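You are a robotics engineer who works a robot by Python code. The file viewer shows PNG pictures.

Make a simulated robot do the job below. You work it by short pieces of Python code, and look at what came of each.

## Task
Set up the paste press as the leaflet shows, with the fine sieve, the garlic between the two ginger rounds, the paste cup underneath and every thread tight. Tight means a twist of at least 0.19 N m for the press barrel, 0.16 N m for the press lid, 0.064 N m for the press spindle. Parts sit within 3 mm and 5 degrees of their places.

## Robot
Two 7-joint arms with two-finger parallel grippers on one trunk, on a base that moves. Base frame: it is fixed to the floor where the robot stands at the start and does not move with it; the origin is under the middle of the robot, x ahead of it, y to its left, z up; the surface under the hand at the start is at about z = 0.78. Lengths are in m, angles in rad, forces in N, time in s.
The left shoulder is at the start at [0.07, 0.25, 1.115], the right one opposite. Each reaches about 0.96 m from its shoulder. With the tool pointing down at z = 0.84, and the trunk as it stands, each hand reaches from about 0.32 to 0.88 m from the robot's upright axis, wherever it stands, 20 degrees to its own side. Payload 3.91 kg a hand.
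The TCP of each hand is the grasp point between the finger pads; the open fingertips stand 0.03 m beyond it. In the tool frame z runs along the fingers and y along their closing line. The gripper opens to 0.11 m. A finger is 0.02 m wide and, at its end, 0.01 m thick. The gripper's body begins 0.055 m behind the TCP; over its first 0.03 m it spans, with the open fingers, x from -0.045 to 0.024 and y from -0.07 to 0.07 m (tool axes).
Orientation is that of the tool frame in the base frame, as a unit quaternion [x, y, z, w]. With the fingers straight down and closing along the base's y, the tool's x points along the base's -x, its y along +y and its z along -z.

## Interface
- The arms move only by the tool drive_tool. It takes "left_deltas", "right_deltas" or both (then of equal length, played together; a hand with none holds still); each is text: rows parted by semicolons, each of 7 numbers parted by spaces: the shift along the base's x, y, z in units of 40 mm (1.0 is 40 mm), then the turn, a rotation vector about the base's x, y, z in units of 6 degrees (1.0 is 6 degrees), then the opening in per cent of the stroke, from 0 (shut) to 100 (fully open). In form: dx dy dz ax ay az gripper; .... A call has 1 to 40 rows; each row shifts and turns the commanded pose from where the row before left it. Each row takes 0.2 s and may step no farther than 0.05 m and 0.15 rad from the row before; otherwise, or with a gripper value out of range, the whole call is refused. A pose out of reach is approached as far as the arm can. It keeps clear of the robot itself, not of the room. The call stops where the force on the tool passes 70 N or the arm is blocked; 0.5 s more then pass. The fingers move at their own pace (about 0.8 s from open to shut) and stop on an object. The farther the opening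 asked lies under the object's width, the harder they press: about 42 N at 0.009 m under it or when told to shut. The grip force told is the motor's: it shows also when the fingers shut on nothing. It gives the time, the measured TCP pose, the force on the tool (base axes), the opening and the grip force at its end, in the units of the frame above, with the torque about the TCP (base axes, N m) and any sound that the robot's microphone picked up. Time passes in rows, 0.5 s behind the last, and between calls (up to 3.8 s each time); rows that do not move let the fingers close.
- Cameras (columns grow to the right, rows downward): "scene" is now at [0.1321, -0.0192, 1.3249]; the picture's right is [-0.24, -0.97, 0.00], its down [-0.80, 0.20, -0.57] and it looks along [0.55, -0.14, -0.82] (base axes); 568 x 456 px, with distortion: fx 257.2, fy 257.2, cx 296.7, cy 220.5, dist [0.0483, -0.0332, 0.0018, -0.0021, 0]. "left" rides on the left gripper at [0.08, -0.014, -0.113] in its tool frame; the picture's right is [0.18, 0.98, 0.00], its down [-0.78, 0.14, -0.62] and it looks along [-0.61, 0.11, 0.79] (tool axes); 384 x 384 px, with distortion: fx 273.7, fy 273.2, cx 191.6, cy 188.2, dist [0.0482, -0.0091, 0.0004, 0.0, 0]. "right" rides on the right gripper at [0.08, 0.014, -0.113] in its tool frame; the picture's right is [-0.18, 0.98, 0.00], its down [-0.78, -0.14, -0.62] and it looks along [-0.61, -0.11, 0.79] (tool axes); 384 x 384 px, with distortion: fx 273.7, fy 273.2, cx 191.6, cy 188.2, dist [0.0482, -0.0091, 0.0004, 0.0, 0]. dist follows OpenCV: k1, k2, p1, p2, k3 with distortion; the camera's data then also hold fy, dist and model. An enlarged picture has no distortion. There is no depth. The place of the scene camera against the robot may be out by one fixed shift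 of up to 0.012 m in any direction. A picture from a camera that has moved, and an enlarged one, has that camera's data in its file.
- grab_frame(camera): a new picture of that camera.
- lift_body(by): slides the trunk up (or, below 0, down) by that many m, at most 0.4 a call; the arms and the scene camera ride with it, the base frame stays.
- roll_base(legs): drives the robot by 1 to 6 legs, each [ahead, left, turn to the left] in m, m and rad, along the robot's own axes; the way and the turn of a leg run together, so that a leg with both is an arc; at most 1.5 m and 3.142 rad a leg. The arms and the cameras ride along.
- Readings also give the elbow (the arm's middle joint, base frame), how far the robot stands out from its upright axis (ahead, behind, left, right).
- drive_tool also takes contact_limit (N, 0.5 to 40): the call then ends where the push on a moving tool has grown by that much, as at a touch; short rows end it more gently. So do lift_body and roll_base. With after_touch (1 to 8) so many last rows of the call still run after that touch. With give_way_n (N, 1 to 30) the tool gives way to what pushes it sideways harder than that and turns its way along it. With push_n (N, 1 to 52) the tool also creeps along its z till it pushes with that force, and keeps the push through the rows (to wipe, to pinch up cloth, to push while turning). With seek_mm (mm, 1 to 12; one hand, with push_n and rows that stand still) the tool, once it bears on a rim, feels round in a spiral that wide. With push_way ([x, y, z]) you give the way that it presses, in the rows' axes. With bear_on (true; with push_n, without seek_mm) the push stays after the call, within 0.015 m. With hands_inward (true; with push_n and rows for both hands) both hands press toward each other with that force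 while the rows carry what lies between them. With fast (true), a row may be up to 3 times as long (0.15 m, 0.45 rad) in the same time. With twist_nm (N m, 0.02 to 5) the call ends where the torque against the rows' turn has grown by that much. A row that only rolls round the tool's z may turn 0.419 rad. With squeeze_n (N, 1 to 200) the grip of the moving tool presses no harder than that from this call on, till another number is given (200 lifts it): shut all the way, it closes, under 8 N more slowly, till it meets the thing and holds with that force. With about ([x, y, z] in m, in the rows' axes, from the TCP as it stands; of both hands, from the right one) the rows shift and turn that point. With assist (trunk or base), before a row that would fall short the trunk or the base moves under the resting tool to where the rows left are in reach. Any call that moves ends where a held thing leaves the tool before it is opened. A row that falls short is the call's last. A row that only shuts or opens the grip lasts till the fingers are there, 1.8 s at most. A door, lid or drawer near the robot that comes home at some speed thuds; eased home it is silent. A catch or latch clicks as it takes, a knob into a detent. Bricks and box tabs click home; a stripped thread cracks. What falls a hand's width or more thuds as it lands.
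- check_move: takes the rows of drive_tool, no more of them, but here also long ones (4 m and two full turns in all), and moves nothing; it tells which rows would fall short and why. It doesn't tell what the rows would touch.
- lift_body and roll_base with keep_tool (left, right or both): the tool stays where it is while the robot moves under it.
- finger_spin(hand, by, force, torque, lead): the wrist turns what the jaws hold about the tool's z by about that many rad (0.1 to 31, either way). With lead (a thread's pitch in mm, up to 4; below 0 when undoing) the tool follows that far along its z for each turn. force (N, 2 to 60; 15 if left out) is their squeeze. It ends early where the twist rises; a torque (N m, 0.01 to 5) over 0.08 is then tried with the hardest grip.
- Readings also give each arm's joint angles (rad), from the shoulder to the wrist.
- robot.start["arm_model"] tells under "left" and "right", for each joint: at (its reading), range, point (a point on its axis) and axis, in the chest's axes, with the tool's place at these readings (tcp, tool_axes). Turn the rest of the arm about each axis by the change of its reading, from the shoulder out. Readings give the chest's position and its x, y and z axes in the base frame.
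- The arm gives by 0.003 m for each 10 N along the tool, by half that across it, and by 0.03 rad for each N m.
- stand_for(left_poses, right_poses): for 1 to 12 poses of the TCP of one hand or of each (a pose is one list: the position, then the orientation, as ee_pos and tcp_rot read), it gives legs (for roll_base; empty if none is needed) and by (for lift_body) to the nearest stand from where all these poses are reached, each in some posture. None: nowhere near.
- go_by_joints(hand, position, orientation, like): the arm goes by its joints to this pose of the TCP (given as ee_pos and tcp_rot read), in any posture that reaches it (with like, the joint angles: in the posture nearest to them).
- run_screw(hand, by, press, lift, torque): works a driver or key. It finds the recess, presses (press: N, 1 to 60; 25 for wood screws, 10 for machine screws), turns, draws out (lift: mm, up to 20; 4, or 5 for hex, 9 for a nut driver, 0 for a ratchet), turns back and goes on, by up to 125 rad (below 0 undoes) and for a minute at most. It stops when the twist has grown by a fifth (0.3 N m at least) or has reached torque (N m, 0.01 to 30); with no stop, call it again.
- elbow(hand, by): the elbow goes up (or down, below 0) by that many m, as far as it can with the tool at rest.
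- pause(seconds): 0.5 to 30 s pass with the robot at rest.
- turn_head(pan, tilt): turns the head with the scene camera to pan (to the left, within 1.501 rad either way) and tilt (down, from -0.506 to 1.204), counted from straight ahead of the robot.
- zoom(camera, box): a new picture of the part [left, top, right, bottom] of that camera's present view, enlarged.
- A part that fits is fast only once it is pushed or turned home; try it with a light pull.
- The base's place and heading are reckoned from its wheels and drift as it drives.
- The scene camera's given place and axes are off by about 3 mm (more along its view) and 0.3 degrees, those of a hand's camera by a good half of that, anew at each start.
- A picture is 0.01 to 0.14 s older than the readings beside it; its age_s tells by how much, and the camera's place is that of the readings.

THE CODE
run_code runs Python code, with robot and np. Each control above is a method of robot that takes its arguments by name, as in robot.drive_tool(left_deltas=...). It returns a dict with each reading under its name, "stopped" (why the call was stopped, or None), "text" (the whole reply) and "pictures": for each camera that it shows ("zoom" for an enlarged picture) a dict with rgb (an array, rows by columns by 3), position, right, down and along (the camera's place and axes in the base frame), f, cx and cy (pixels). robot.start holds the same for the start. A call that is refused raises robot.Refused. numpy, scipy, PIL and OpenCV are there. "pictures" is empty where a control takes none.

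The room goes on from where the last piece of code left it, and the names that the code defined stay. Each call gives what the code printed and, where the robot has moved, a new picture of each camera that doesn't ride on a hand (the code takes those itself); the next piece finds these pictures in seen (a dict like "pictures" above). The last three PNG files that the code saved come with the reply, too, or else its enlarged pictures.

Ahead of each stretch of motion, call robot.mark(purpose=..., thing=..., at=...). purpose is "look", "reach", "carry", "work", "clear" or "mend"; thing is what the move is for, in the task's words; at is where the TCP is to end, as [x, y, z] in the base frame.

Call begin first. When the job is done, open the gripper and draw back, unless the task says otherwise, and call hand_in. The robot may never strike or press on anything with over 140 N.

Request:
begin()

```text
The code runs in /workdir/runs/start0.
clock: 0.0
left_ee_pos: [0.657, 0.2085, 1.1349]
left_tcp_rot: [-0.001, 1.0, 0.0, -0.001]
left_wrist_force: [-0.3, -0.6, -0.5]
left_ft_torque: [-0.02, -0.01, 0.0]
left_gripper_width: 0.1099
left_finger_force: 0.0
left_joint angles: [1.705, 0.557, -1.211, 1.379, 1.604, -2.012, 0.85]
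left_elbow: [0.4145, 0.4452, 1.1681]
right_ee_pos: [0.4022, -0.1334, 1.0539]
right_tcp_rot: [-0.001, 1.0, 0.0, -0.001]
right_wrist_force: [0.2, 0.0, -0.5]
right_ft_torque: [-0.02, 0.03, 0.0]
right_gripper_width: 0.11
right_finger_force: 0.1
right_joint angles: [1.449, 0.614, -1.016, 2.243, -1.34, 2.011, -1.491]
right_elbow: [0.4067, -0.468, 1.0842]
trunk travel left (down, up): [-0.55, 0.39]
robot x, y, heading: [0.0014, -0.0022, -0.0]
stands out: [0.714, 0.29, 0.53, 0.549]
chest position: [0.0045, 0.0007, 1.1146]
chest axes: [[1.0, 0.0, -0.0042], [0.0, 1.0, -0.0001], [0.0042, 0.0001, 1.0]]
head pan, tilt: [-0.246, 0.96]
at 0 s; pictures: scene
```

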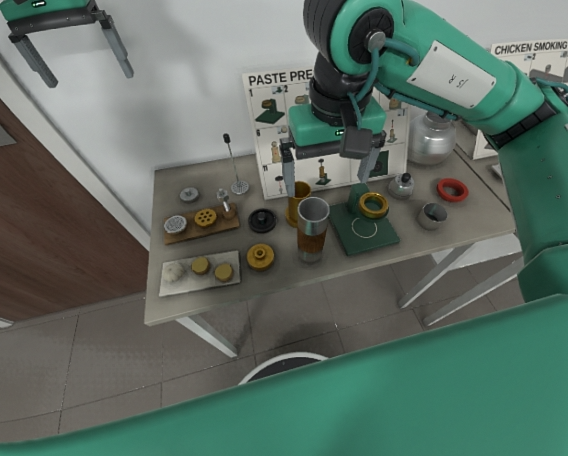

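```python
from PIL import Image
import cv2, json
print(robot.start.keys())
print(robot.start['arm_model'])
def save(p,name,scale=1):
    im=Image.fromarray(np.asarray(p['rgb']).astype(np.uint8))
    if scale!=1: im=im.resize((int(im.width*scale),int(im.height*scale)),Image.LANCZOS)
    im.save(name)
def meta(p): return {k:v for k,v in p.items() if k!='rgb'}
z1=robot.zoom(camera='scene',box=[235,55,425,210])['pictures']['zoom']; save(z1,'z1.png'); print(meta(z1), z1['rgb'].shape)
z2=robot.zoom(camera='scene',box=[150,120,340,310])['pictures']['zoom']; save(z2,'z2.png')
z3=robot.zoom(camera='scene',box=[290,100,490,280])['pictures']['zoom']; save(z3,'z3.png')
```

```text
dict_keys(['stopped', 'text', 'clock', 'left_ee_pos', 'left_tcp_rot', 'left_wrist_force', 'left_ft_torque', 'left_gripper_width', 'left_finger_force', 'left_joint angles', 'left_elbow', 'right_ee_pos', 'right_tcp_rot', 'right_wrist_force', 'right_ft_torque', 'right_gripper_width', 'right_finger_force', 'right_joint angles', 'right_elbow', 'trunk travel left (down, up)', 'robot x, y, heading', 'stands out', 'chest position', 'chest axes', 'head pan, tilt', 'pictures', 'arm_model'])
{'left': {'at': [1.70554, 0.55728, -1.21161, 1.37811, 1.60378, -2.01236, 0.84963], 'range': [[-1.15192, 2.96706], [-0.40143, 2.56563], [-2.56563, 2.56563], [0.03491, 2.51327], [-2.86234, 2.86234], [-2.00713, 2.00713], [-3.00197, 3.00197]], 'point': [[0.0653, 0.1743, 0.0006], [0.0653, 0.2499, 0.0006], [0.1662, 0.3134, 0.0147], [0.4104, 0.4455, 0.056], [0.4956, 0.3786, 0.1078], [0.6451, 0.2079, 0.2163], [0.6455, 0.2079, 0.1613]], 'axis': [[0.0, -1.0, -0.0001], [-0.1385, -0.0001, 0.9904], [-0.8406, -0.5288, -0.1176], [0.3137, -0.2983, -0.9015], [-0.5945, 0.6786, -0.4314], [-0.7504, -0.661, -0.0058], [-0.0073, -0.0005, 1.0]], 'slides':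 [False, False, False, False, False, False, False], 'tcp': [0.6465, 0.208, 0.0263], 'tool_axes': [[-1.0, -0.001, -0.0073], [-0.001, 1.0, 0.0005], [0.0073, 0.0005, -1.0]]}, 'right': {'at': [1.44775, 0.61488, -1.01526, 2.24327, -1.33989, 2.00992, -1.49034], 'range': [[-1.15192, 2.96706], [-0.40143, 2.56563], [-2.56563, 2.56563], [0.03491, 2.51327], [-2.86234, 2.86234], [-2.00713, 2.00713], [-3.00197, 3.00197]], 'point': [[0.0653, -0.1745, 0.0006], [0.0653, -0.2501, 0.0006], [0.1627, -0.3193, -0.011], [0.4007, -0.467, -0.0288], [0.4113, -0.3605, 0.0257], [0.3923, -0.1335, 0.1325], [0.3927, -0.1335, 0.0775]], 'axis': [[0.0, -1.0, -0.0001], [-0.1185, 0.0001, -0.993], [0.8111, -0.5769, -0.0968], [-0.2014, -0.4309, 0.8797], [-0.0757, 0.9022, 0.4246], [-0.9968, -0.0802, -0.0073], [0.0073, 0.0, -1.0]], 'slides': [False, False, False, False, False, False, False], 'tcp': [0.3937, -0.1335, -0.0574], 'tool_axes': [[-1.0, 0.0002, -0.0073], [0.0002, 1.0, 0.0], [0.0073, 0.0, -1.0]]}}
{'position': array([ 0.1321, -0.0192,  1.3249]), 'right': array([-0.2441, -0.9697,  0.0011]), 'down': array([-0.7971,  0.2   , -0.5697]), 'along': array([ 0.5523, -0.14  , -0.8218]), 'f': 760.1, 'cx': 186.5, 'cy': 483.9, 'age_s': 0.124} (453, 568, 3)
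at 0 s; pictures: z1.png, z2.png, z3.png
```

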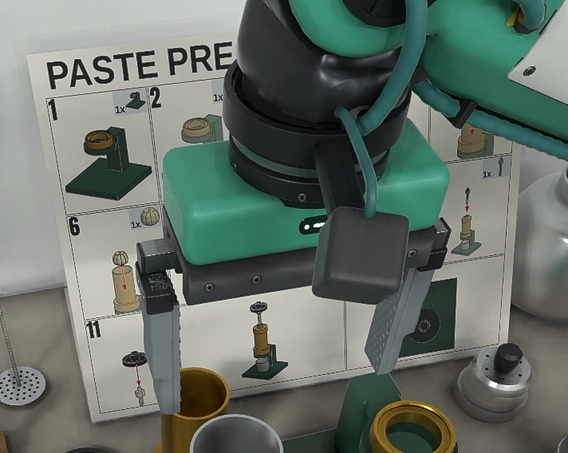

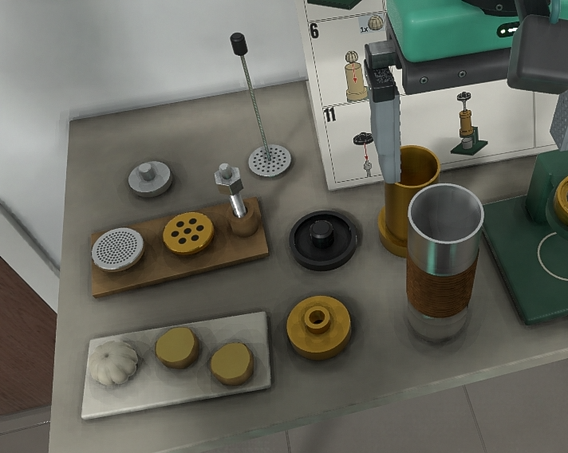

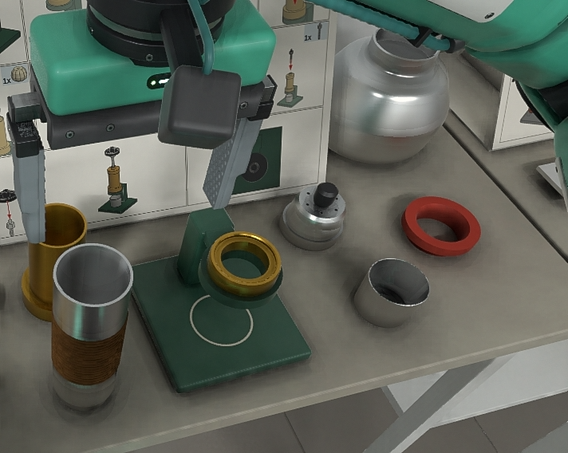

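```python
r=robot.grab_frame(camera='right'); pr=r['pictures']['right']; save(pr,'r.png',2); print(meta(pr))
l=robot.grab_frame(camera='left'); pl=l['pictures']['left']; save(pl,'l.png',2); print(meta(pl))
```

```text
{'position': array([ 0.3233, -0.1182,  1.1672]), 'right': array([ 1.793e-01,  9.838e-01, -9.000e-04]), 'down': array([ 0.7759, -0.1408,  0.6149]), 'along': array([ 0.6048, -0.111 , -0.7886]), 'f': 273.7, 'cx': 191.6, 'cy': 188.2, 'fy': 273.2, 'dist': array([ 0.0482, -0.0091,  0.0004,  0.    ,  0.    ]), 'model': 'radial', 'age_s': 0.102}
{'position': array([0.5768, 0.1941, 1.2505]), 'right': array([-1.795e-01,  9.837e-01,  1.000e-04]), 'down': array([0.7753, 0.1415, 0.6156]), 'along': array([ 0.6056,  0.1106, -0.788 ]), 'f': 273.7, 'cx': 191.6, 'cy': 188.2, 'fy': 273.2, 'dist': array([ 0.0482, -0.0091,  0.0004,  0.    ,  0.    ]), 'model': 'radial', 'age_s': 0.112}
at 0 s; pictures: r.png, l.png
```

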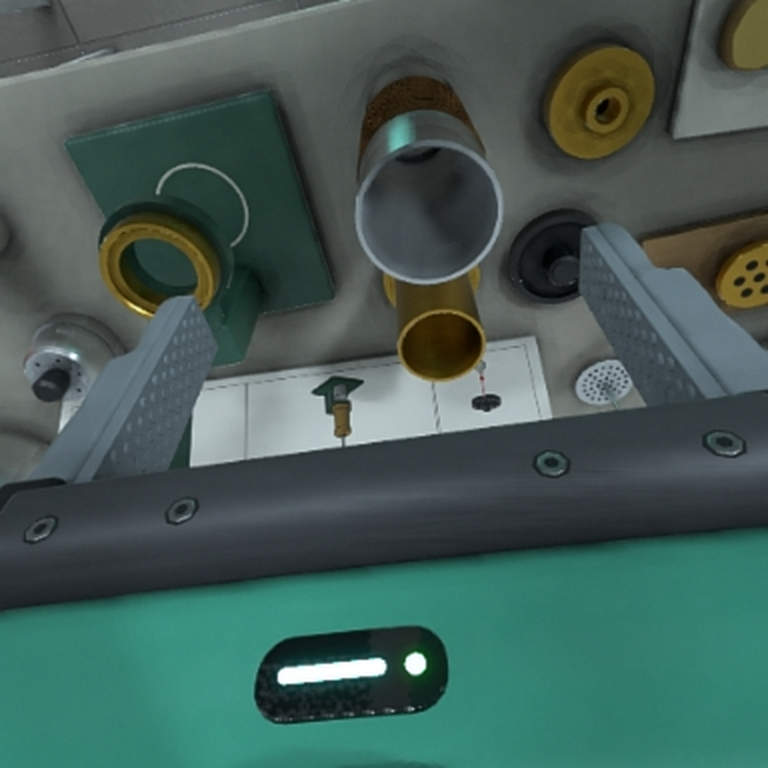

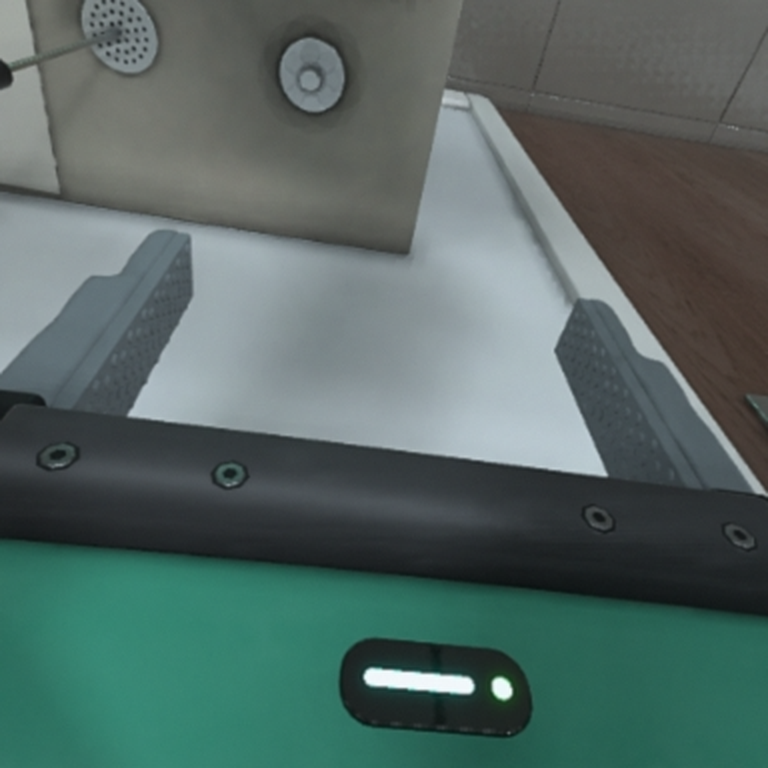

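```python
P={}
def zoom(cam,box,name,scale=1.5):
    p=robot.zoom(camera=cam,box=list(box))['pictures']['zoom']; P[name]=p; save(p,name+'.png',scale); return p
def ray(p,u,v):
    if 'dist' in p:
        K=np.array([[p['f'],0,p['cx']],[0,p.get('fy',p['f']),p['cy']],[0,0,1]])
        x,y=cv2.undistortPoints(np.array([[[u,v]]],float),K,np.array(p['dist'],float))[0,0]
    else:
        x=(u-p['cx'])/p['f']; y=(v-p['cy'])/p['f']
    d=np.array(p['along'])+x*np.array(p['right'])+y*np.array(p['down'])
    return np.array(p['position'],float),d/np.linalg.norm(d)
def onz(p,u,v,z):
    o,d=ray(p,u,v); return o+d*(z-o[2])/d[2]
def proj(p,X):
    X=np.atleast_2d(X)-np.array(p['position'])
    c=np.stack([X@np.array(p['right']),X@np.array(p['down']),X@np.array(p['along'])],1)
    if 'dist' in p:
        K=np.array([[p['f'],0,p['cx']],[0,p.get('fy',p['f']),p['cy']],[0,0,1]])
        return cv2.projectPoints(c,np.zeros(3),np.zeros(3),K,np.array(p['dist'],float))[0][:,0]
    return np.stack([p['cx']+p['f']*c[:,0]/c[:,2],p['cy']+p['f']*c[:,1]/c[:,2]],1)
def tri(*obs):
    A=np.zeros((3,3));b=np.zeros(3);R=[]
    for p,u,v in obs:
        o,d=ray(p,u,v);M=np.eye(3)-np.outer(d,d);A+=M;b+=M@o;R.append((o,M))
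    X=np.linalg.solve(A,b); return X,[np.linalg.norm(M@(X-o)) for o,M in R]
P['r0']=pr;P['l0']=pl;P['s0']=robot.start['pictures']['scene'];P['z1']=z1;P['z2']=z2;P['z3']=z3
a=zoom('right',[10,30,180,200],'r0a',2); print(a['rgb'].shape,meta(a))
zoom('right',[160,20,330,190],'r0b',2)
zoom('right',[254,0,384,170],'r0c',2)
```

```text
(384, 384, 3) {'position': array([ 0.3233, -0.1182,  1.1672]), 'right': array([ 1.793e-01,  9.838e-01, -9.000e-04]), 'down': array([ 0.7759, -0.1408,  0.6149]), 'along': array([ 0.6048, -0.111 , -0.7886]), 'f': 625.0, 'cx': 408.4, 'cy': 356.9, 'age_s': 0.102}
at 0 s; pictures: r0a.png, r0b.png, r0c.png
```

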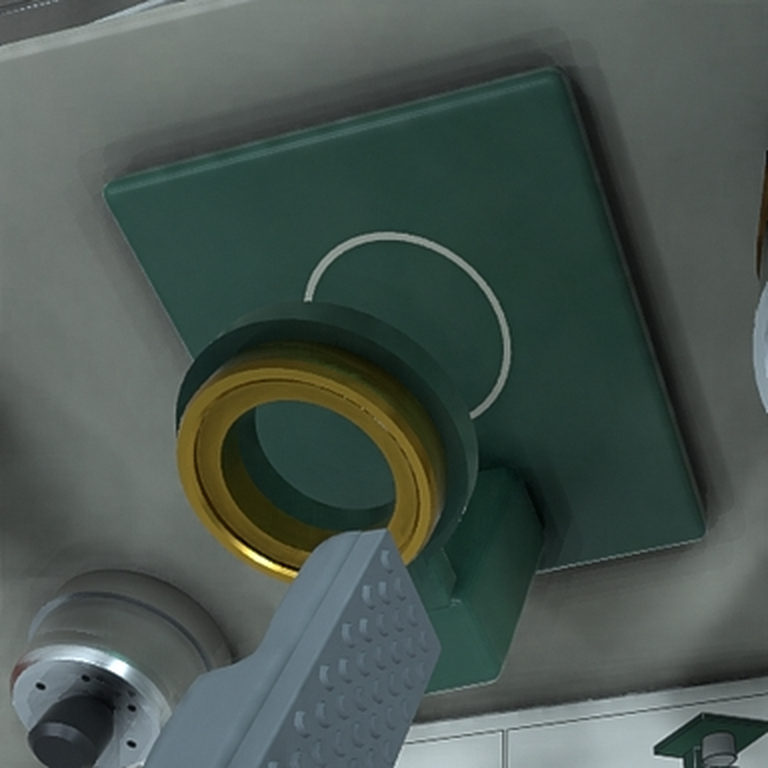

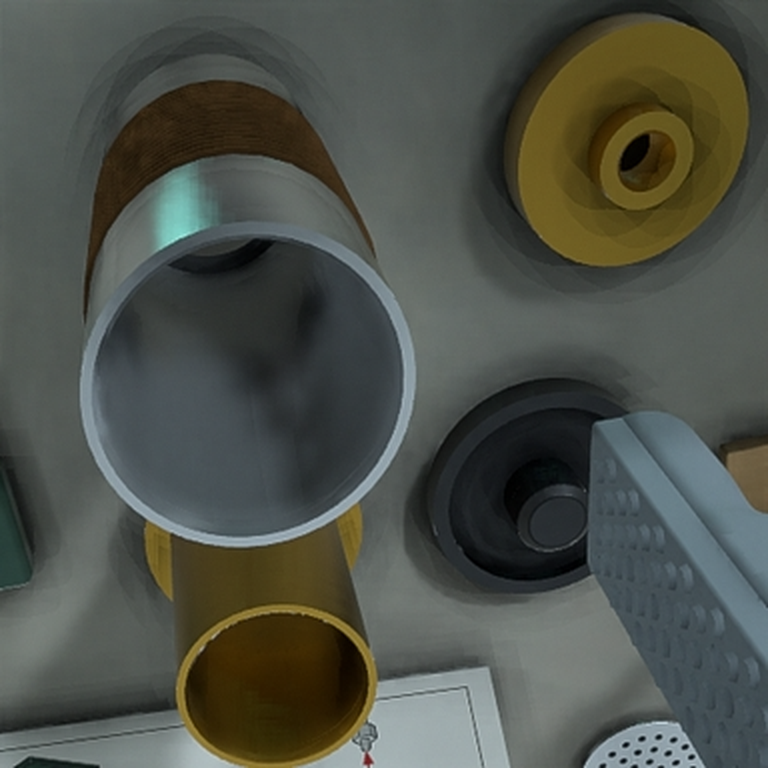

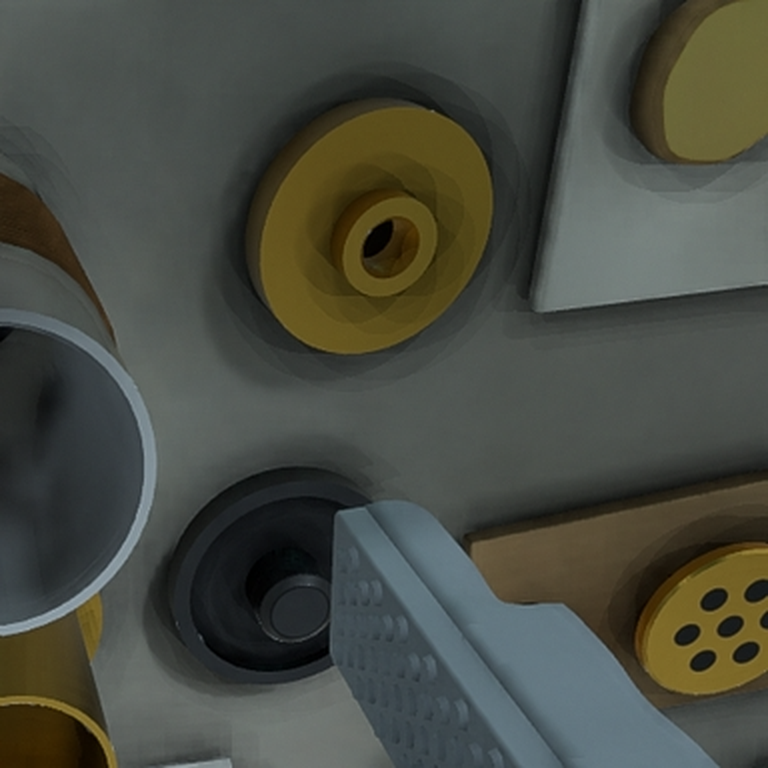

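```python
from scipy.spatial.transform import Rotation as Rot, Slerp
S={}
def upd(r):
    for k,v in r.items():
        if k not in('pictures','text'): S[k]=v
    return r
upd(robot.start)
CMD={h:dict(p=np.array(S[h+'_ee_pos'],float),R=Rot.from_quat(S[h+'_tcp_rot']),g=100.) for h in('left','right')}
def fmt(rows): return '; '.join(' '.join(f'{x:.4f}' for x in r) for r in rows)
robot.mark(purpose='look',thing='leaflet',at=[0.40,-0.35,1.054])
rows=[[0,-d/0.04,0,0,0,0,100] for d in (0.02,0.04,0.048,0.048,0.04,0.02)]
r=upd(robot.drive_tool(right_deltas=fmt(rows))); print(r['text'])
zoom('scene',[235,55,425,210],'lf',2)
```

```text
clock: 2.3
left_ee_pos: [0.6554, 0.206, 1.1347]
left_tcp_rot: [0.0, 1.0, 0.001, -0.001]
left_wrist_force: [-0.9, 0.1, -0.1]
left_ft_torque: [0.01, -0.05, 0.01]
left_gripper_width: 0.1099
left_finger_force: 0.1
left_joint angles: [1.696, 0.557, -1.206, 1.379, 1.599, -2.012, 0.85]
left_elbow: [0.4183, 0.4454, 1.171]
right_ee_pos: [0.4028, -0.3503, 1.0544]
right_tcp_rot: [-0.001, 1.0, 0.0, -0.001]
right_wrist_force: [-0.5, -0.7, 0.3]
right_ft_torque: [-0.02, 0.0, 0.0]
right_gripper_width: 0.11
right_finger_force: 0.1
right_joint angles: [1.606, 1.312, -1.194, 2.258, -1.297, 1.878, -2.152]
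right_elbow: [0.1892, -0.6308, 1.1294]
right joints allow a turn about the tool's z of: [5.061, -0.873]
trunk travel left (down, up): [-0.55, 0.39]
robot x, y, heading: [0.0014, -0.0022, -0.0]
stands out: [0.714, 0.29, 0.529, 0.71]
chest position: [0.0036, -0.0001, 1.118]
chest axes: [[1.0, -0.0001, -0.0036], [0.0001, 1.0, 0.0007], [0.0036, -0.0007, 1.0]]
head pan, tilt: [-0.246, 0.96]
at 2 s; pictures: scene, lf.png
```

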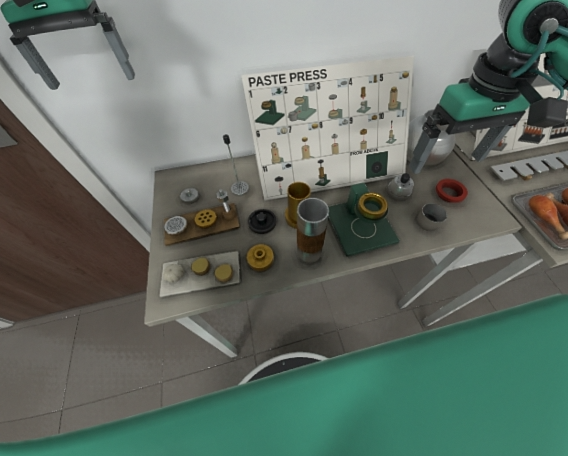

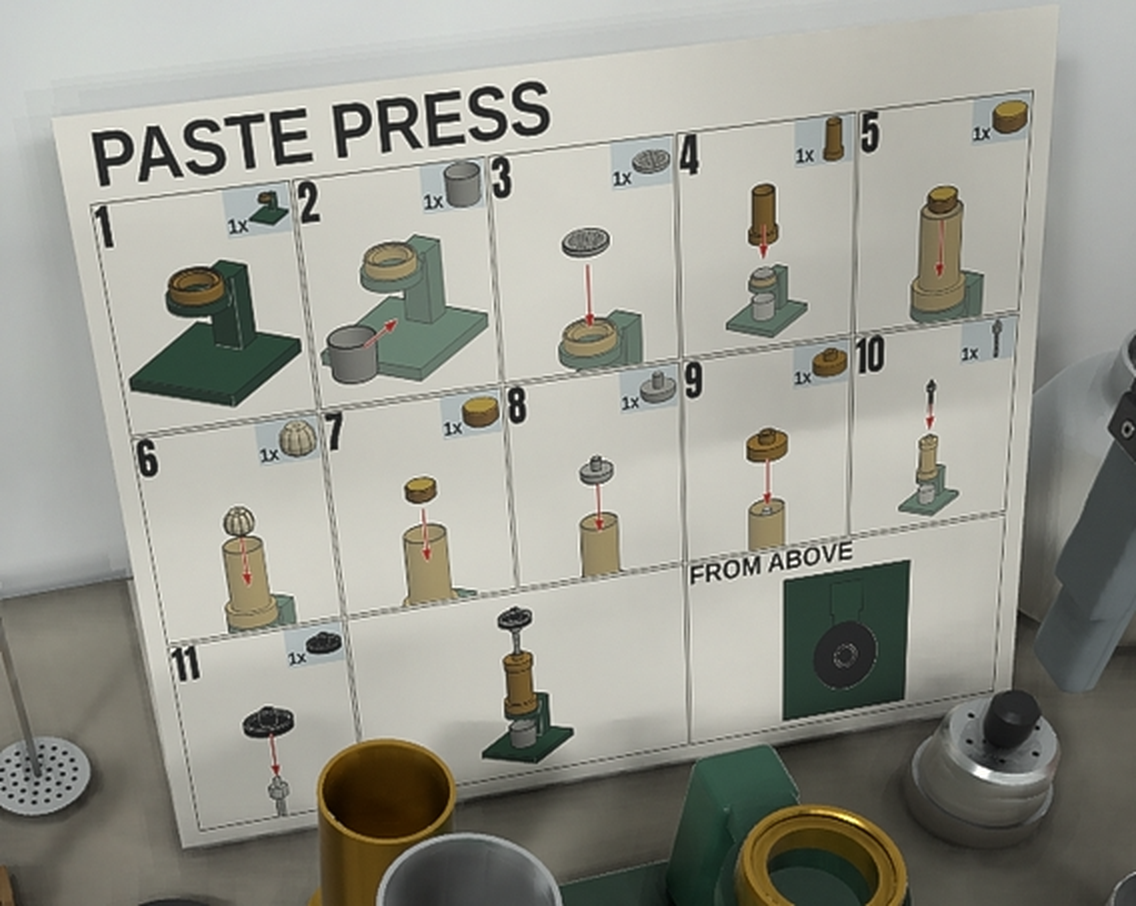

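```python
zoom('scene',[245,75,335,150],'lf1',2)
zoom('scene',[315,65,410,155],'lf2',2)
zoom('scene',[258,130,345,200],'lf3',2)
```

```text
at 2 s; pictures: lf1.png, lf2.png, lf3.png
```

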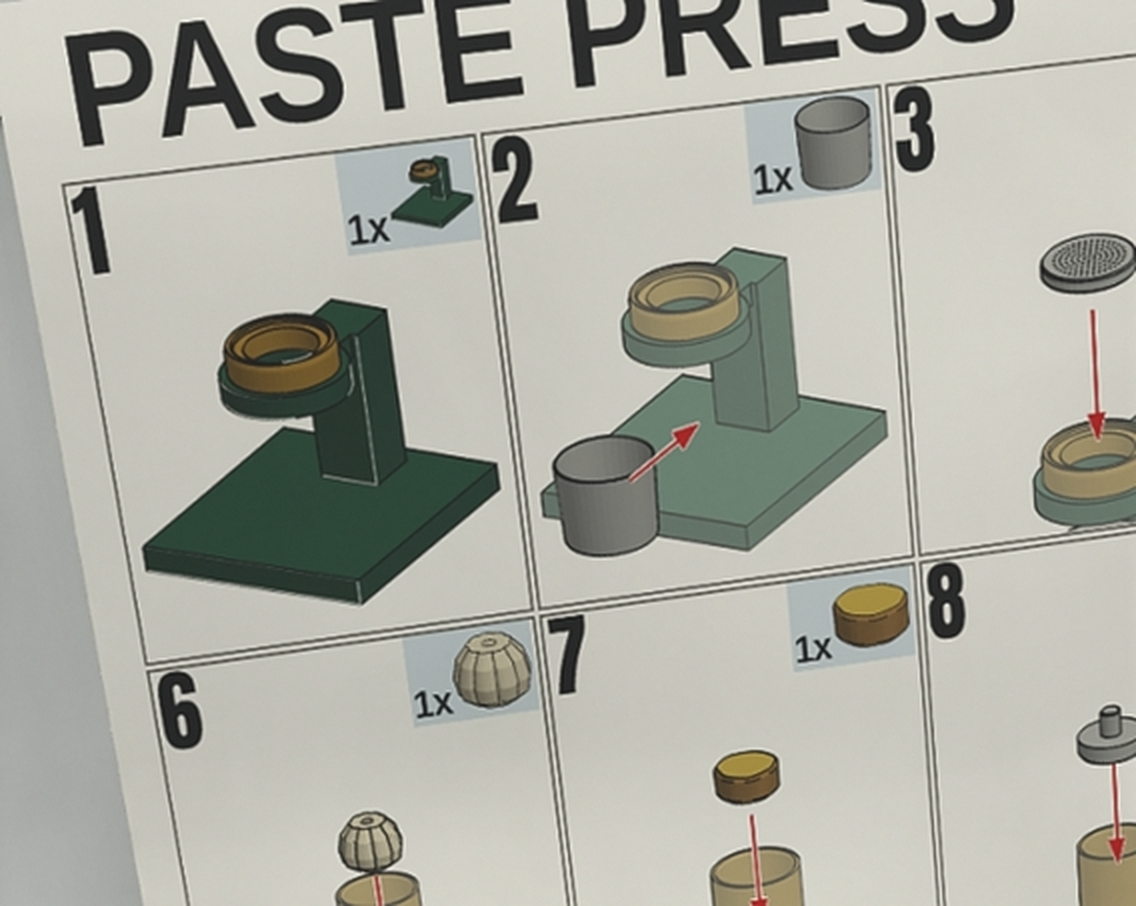

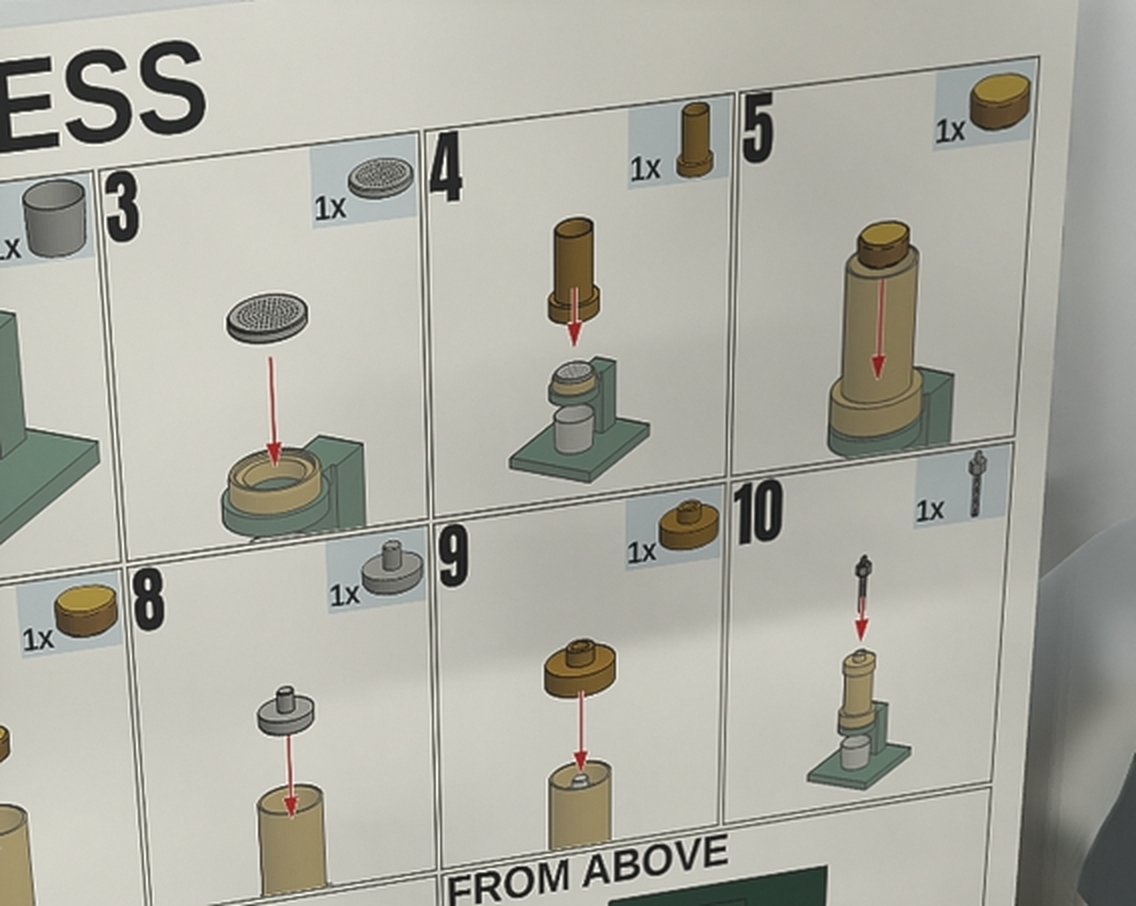

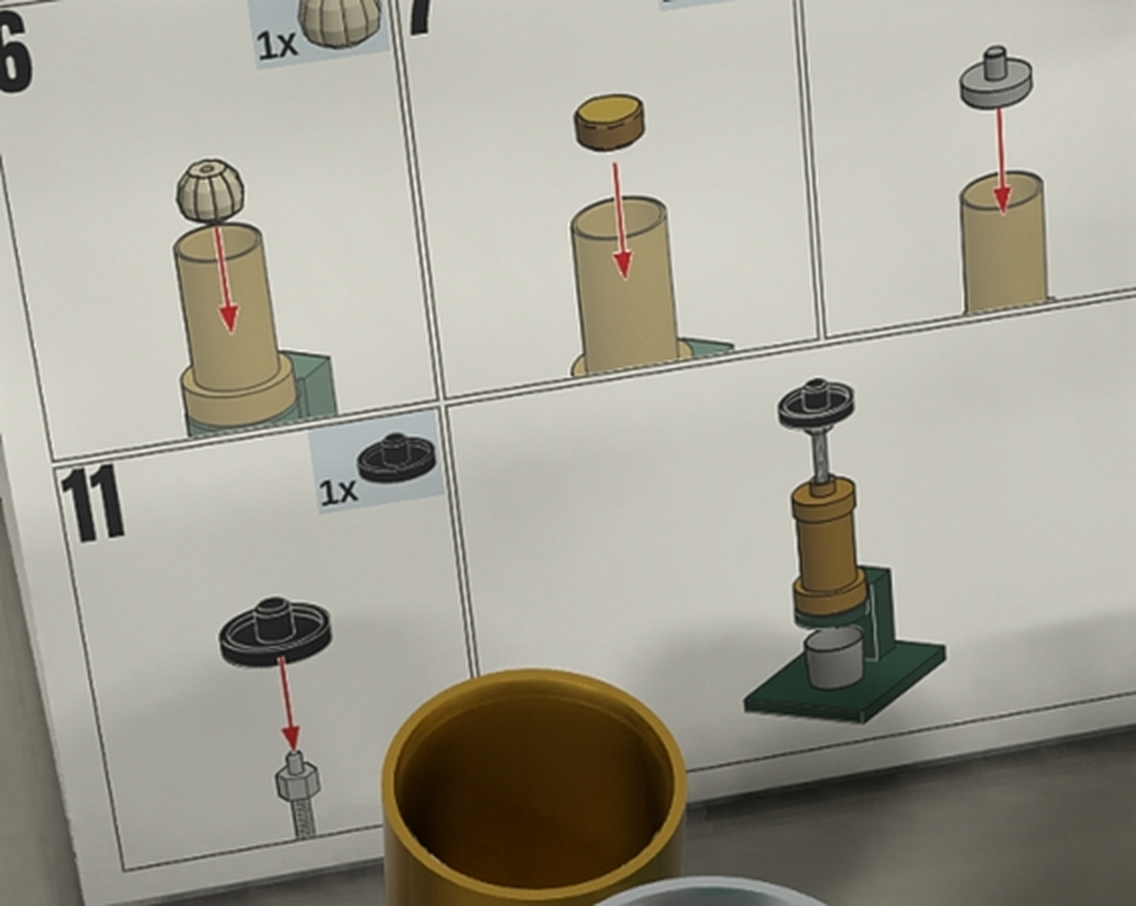

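```python
zoom('scene',[160,175,255,250],'sA',2)
zoom('scene',[155,225,285,310],'sB',2)
zoom('scene',[235,175,345,275],'sC',2)
```

```text
at 2 s; pictures: sA.png, sB.png, sC.png
```

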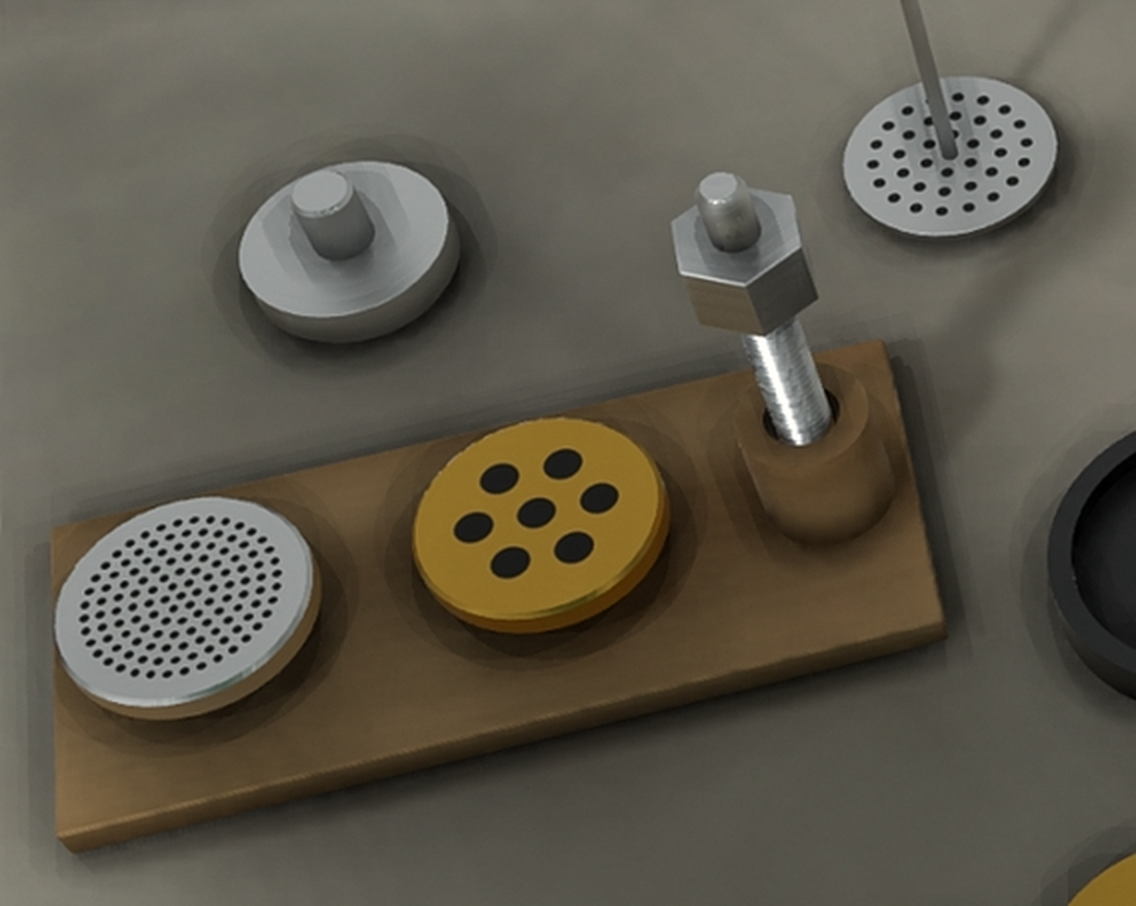

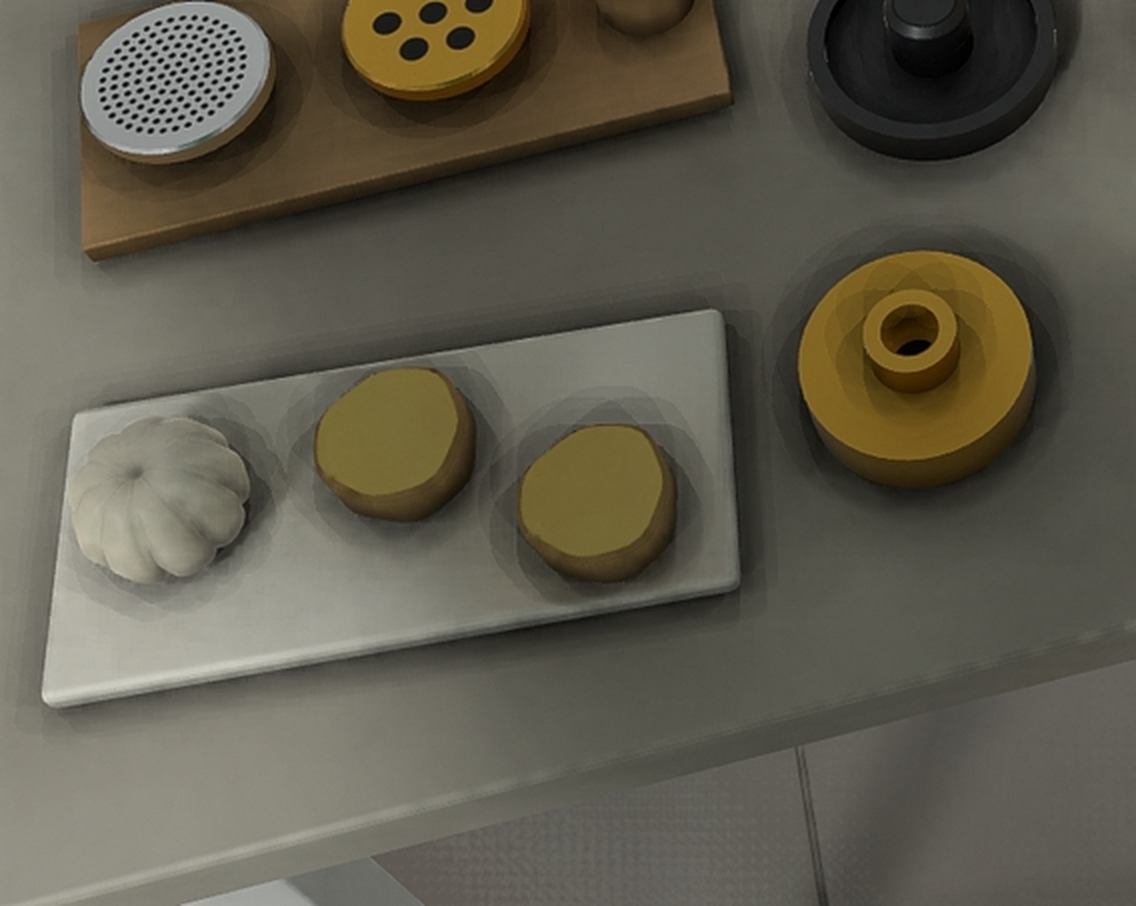

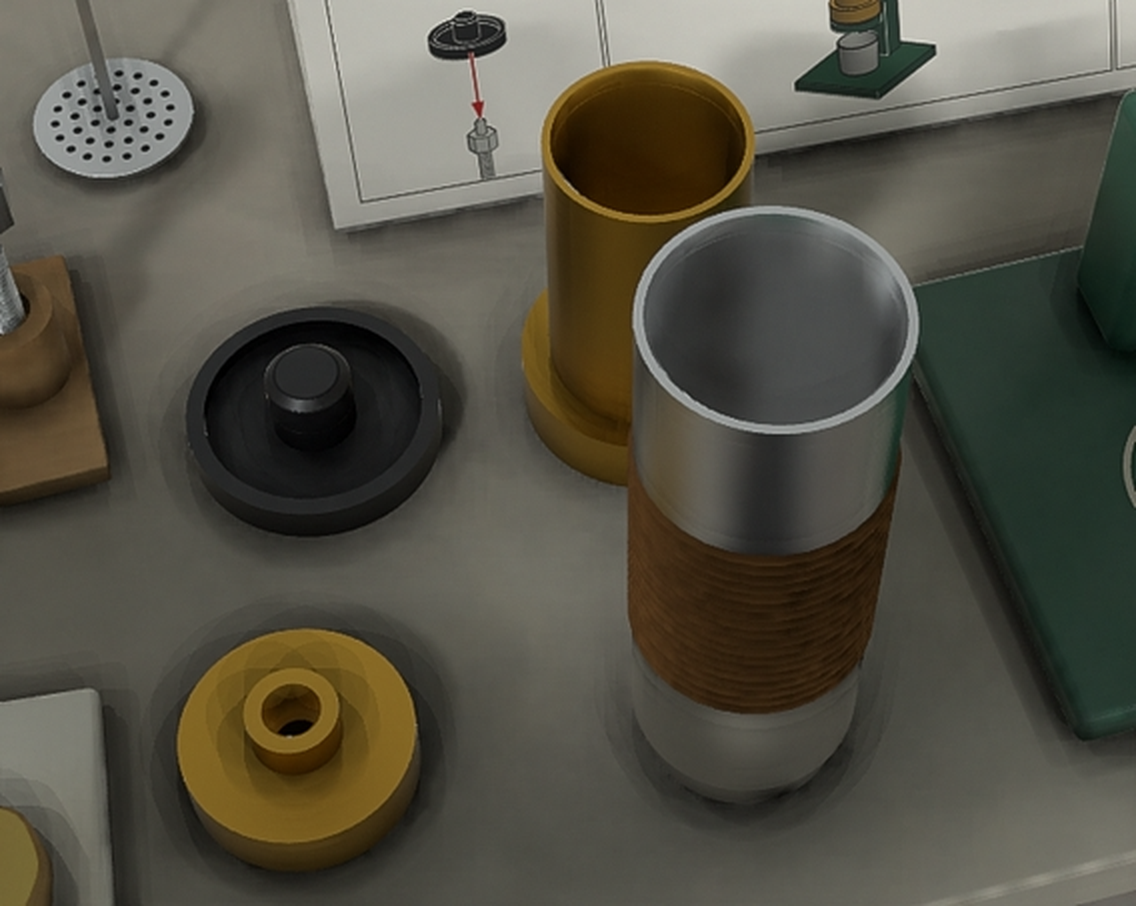

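```python
zoom('scene',[320,175,415,260],'sD',2)
zoom('scene',[385,165,480,240],'sE',2)
pr=robot.grab_frame(camera='right')['pictures']['right'];P['r1']=pr;save(pr,'r1.png',2.5)
```

```text
at 2 s; pictures: sD.png, sE.png, r1.png
```

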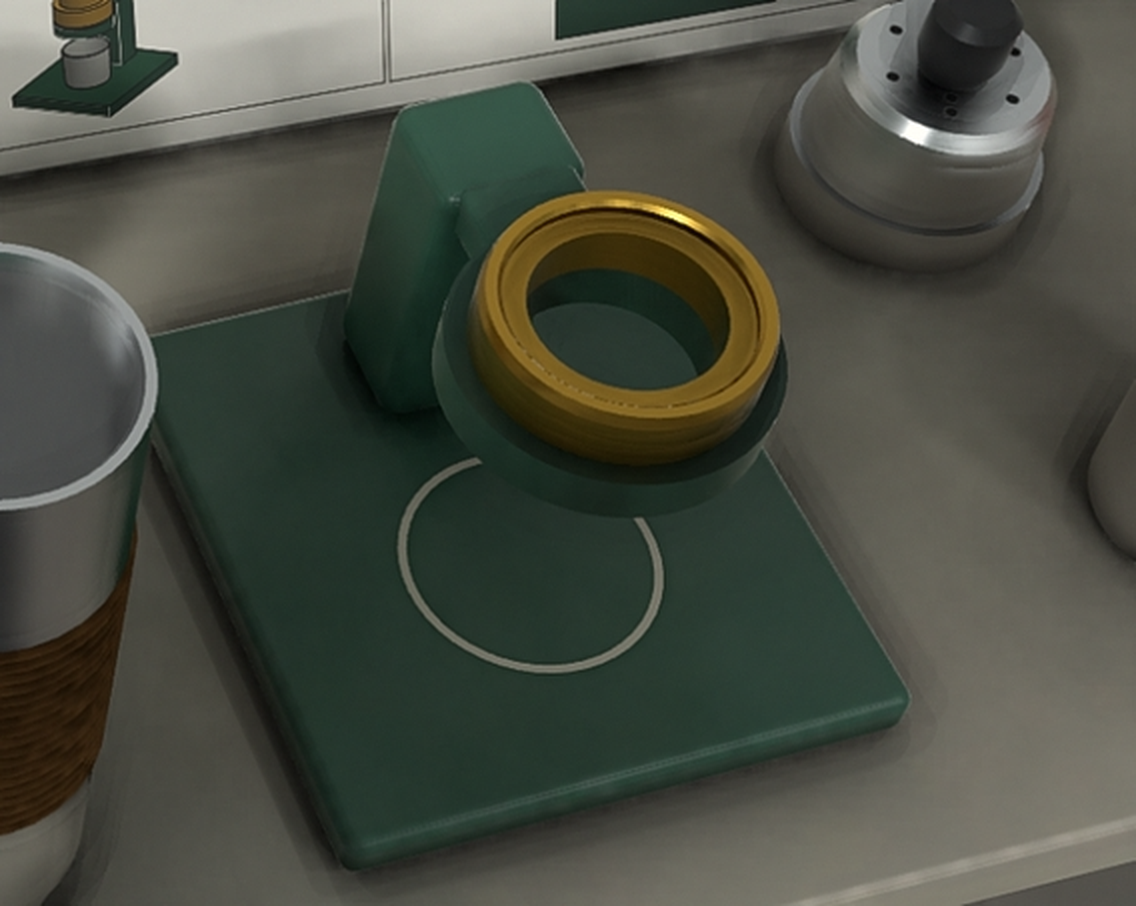

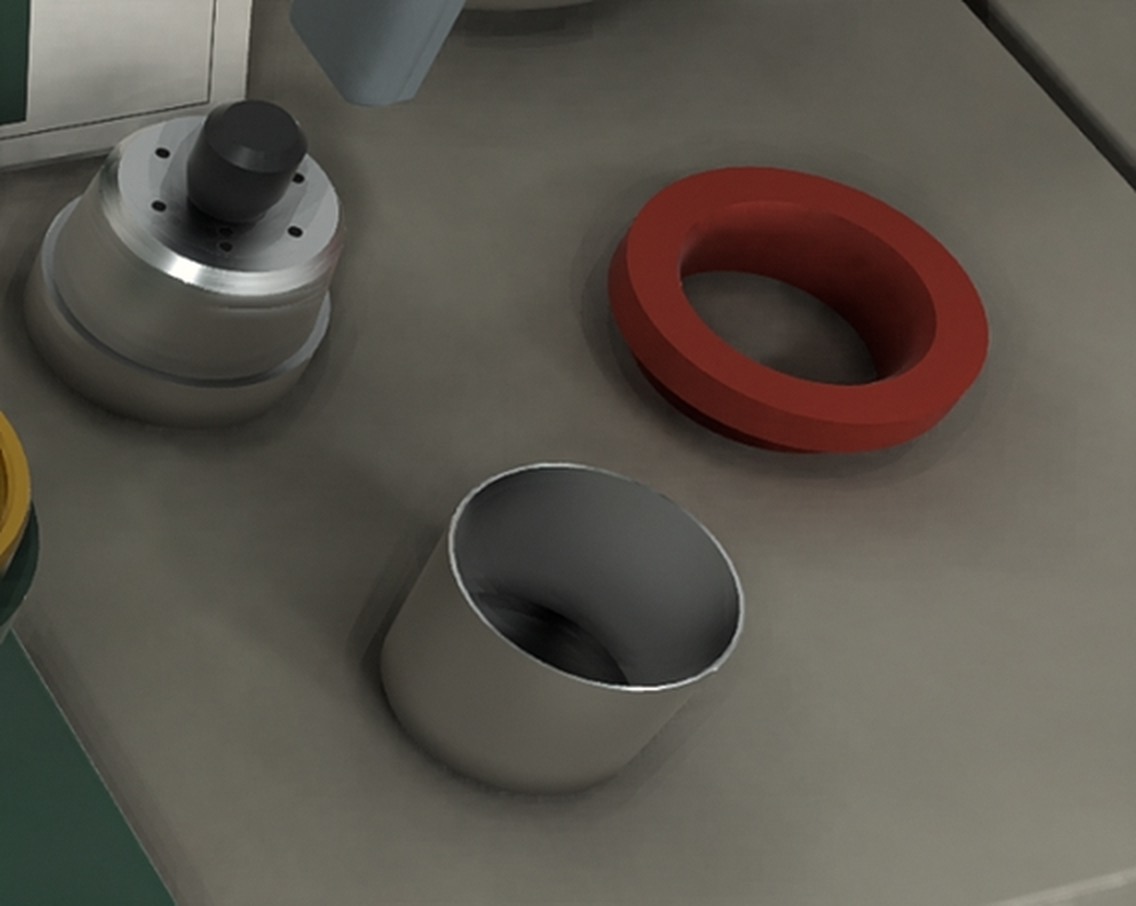

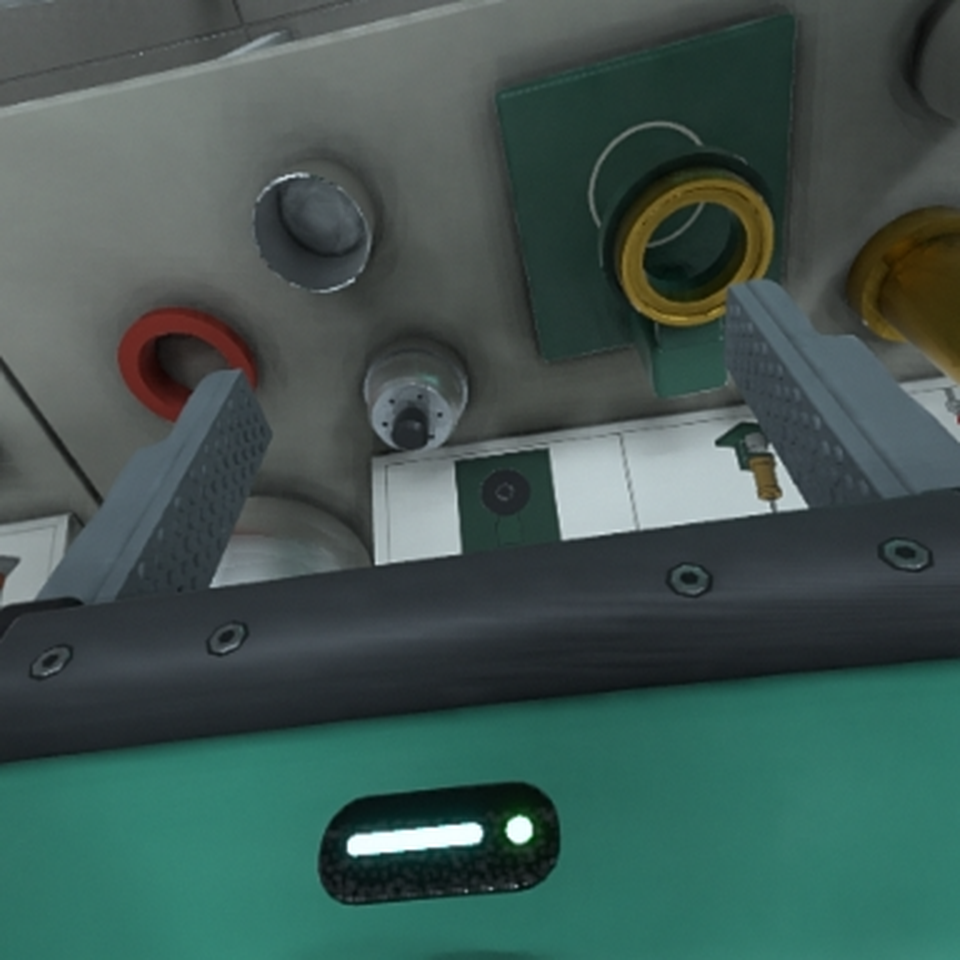

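```python
zoom('right',[85,50,165,130],'r1cup',2)
zoom('right',[225,35,325,145],'r1ring',2)
zoom('right',[185,0,345,170],'r1st',2)
for k in ['r1cup','r1ring','r1st','sD','sE']: print(k,meta(P[k]))
```

```text
r1cup {'position': array([ 0.323 , -0.3348,  1.169 ]), 'right': array([ 0.1788,  0.9839, -0.0011]), 'down': array([ 0.7781, -0.1407,  0.6123]), 'along': array([ 0.6022, -0.1104, -0.7907]), 'f': 1323.8, 'cx': 511.0, 'cy': 662.9, 'age_s': 0.106}
r1ring {'position': array([ 0.323 , -0.3348,  1.169 ]), 'right': array([ 0.1788,  0.9839, -0.0011]), 'down': array([ 0.7781, -0.1407,  0.6123]), 'along': array([ 0.6022, -0.1104, -0.7907]), 'f': 968.2, 'cx': -99.5, 'cy': 535.3, 'age_s': 0.106}
r1st {'position': array([ 0.323 , -0.3348,  1.169 ]), 'right': array([ 0.1788,  0.9839, -0.0011]), 'down': array([ 0.7781, -0.1407,  0.6123]), 'along': array([ 0.6022, -0.1104, -0.7907]), 'f': 629.4, 'cx': 25.5, 'cy': 425.3, 'age_s': 0.106}
sD {'position': array([ 0.1314, -0.0203,  1.3276]), 'right': array([-2.442e-01, -9.697e-01,  2.000e-04]), 'down': array([-0.7968,  0.2006, -0.57  ]), 'along': array([ 0.5527, -0.1393, -0.8216]), 'f': 1373.6, 'cx': -92.2, 'cy': 242.7, 'age_s': 0.128}
sE {'position': array([ 0.1314, -0.0203,  1.3276]), 'right': array([-2.442e-01, -9.697e-01,  2.000e-04]), 'down': array([-0.7968,  0.2006, -0.57  ]), 'along': array([ 0.5527, -0.1393, -0.8216]), 'f': 1560.9, 'cx': -532.9, 'cy': 335.4, 'age_s': 0.128}
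at 2 s; pictures: r1cup.png, r1ring.png, r1st.png
```

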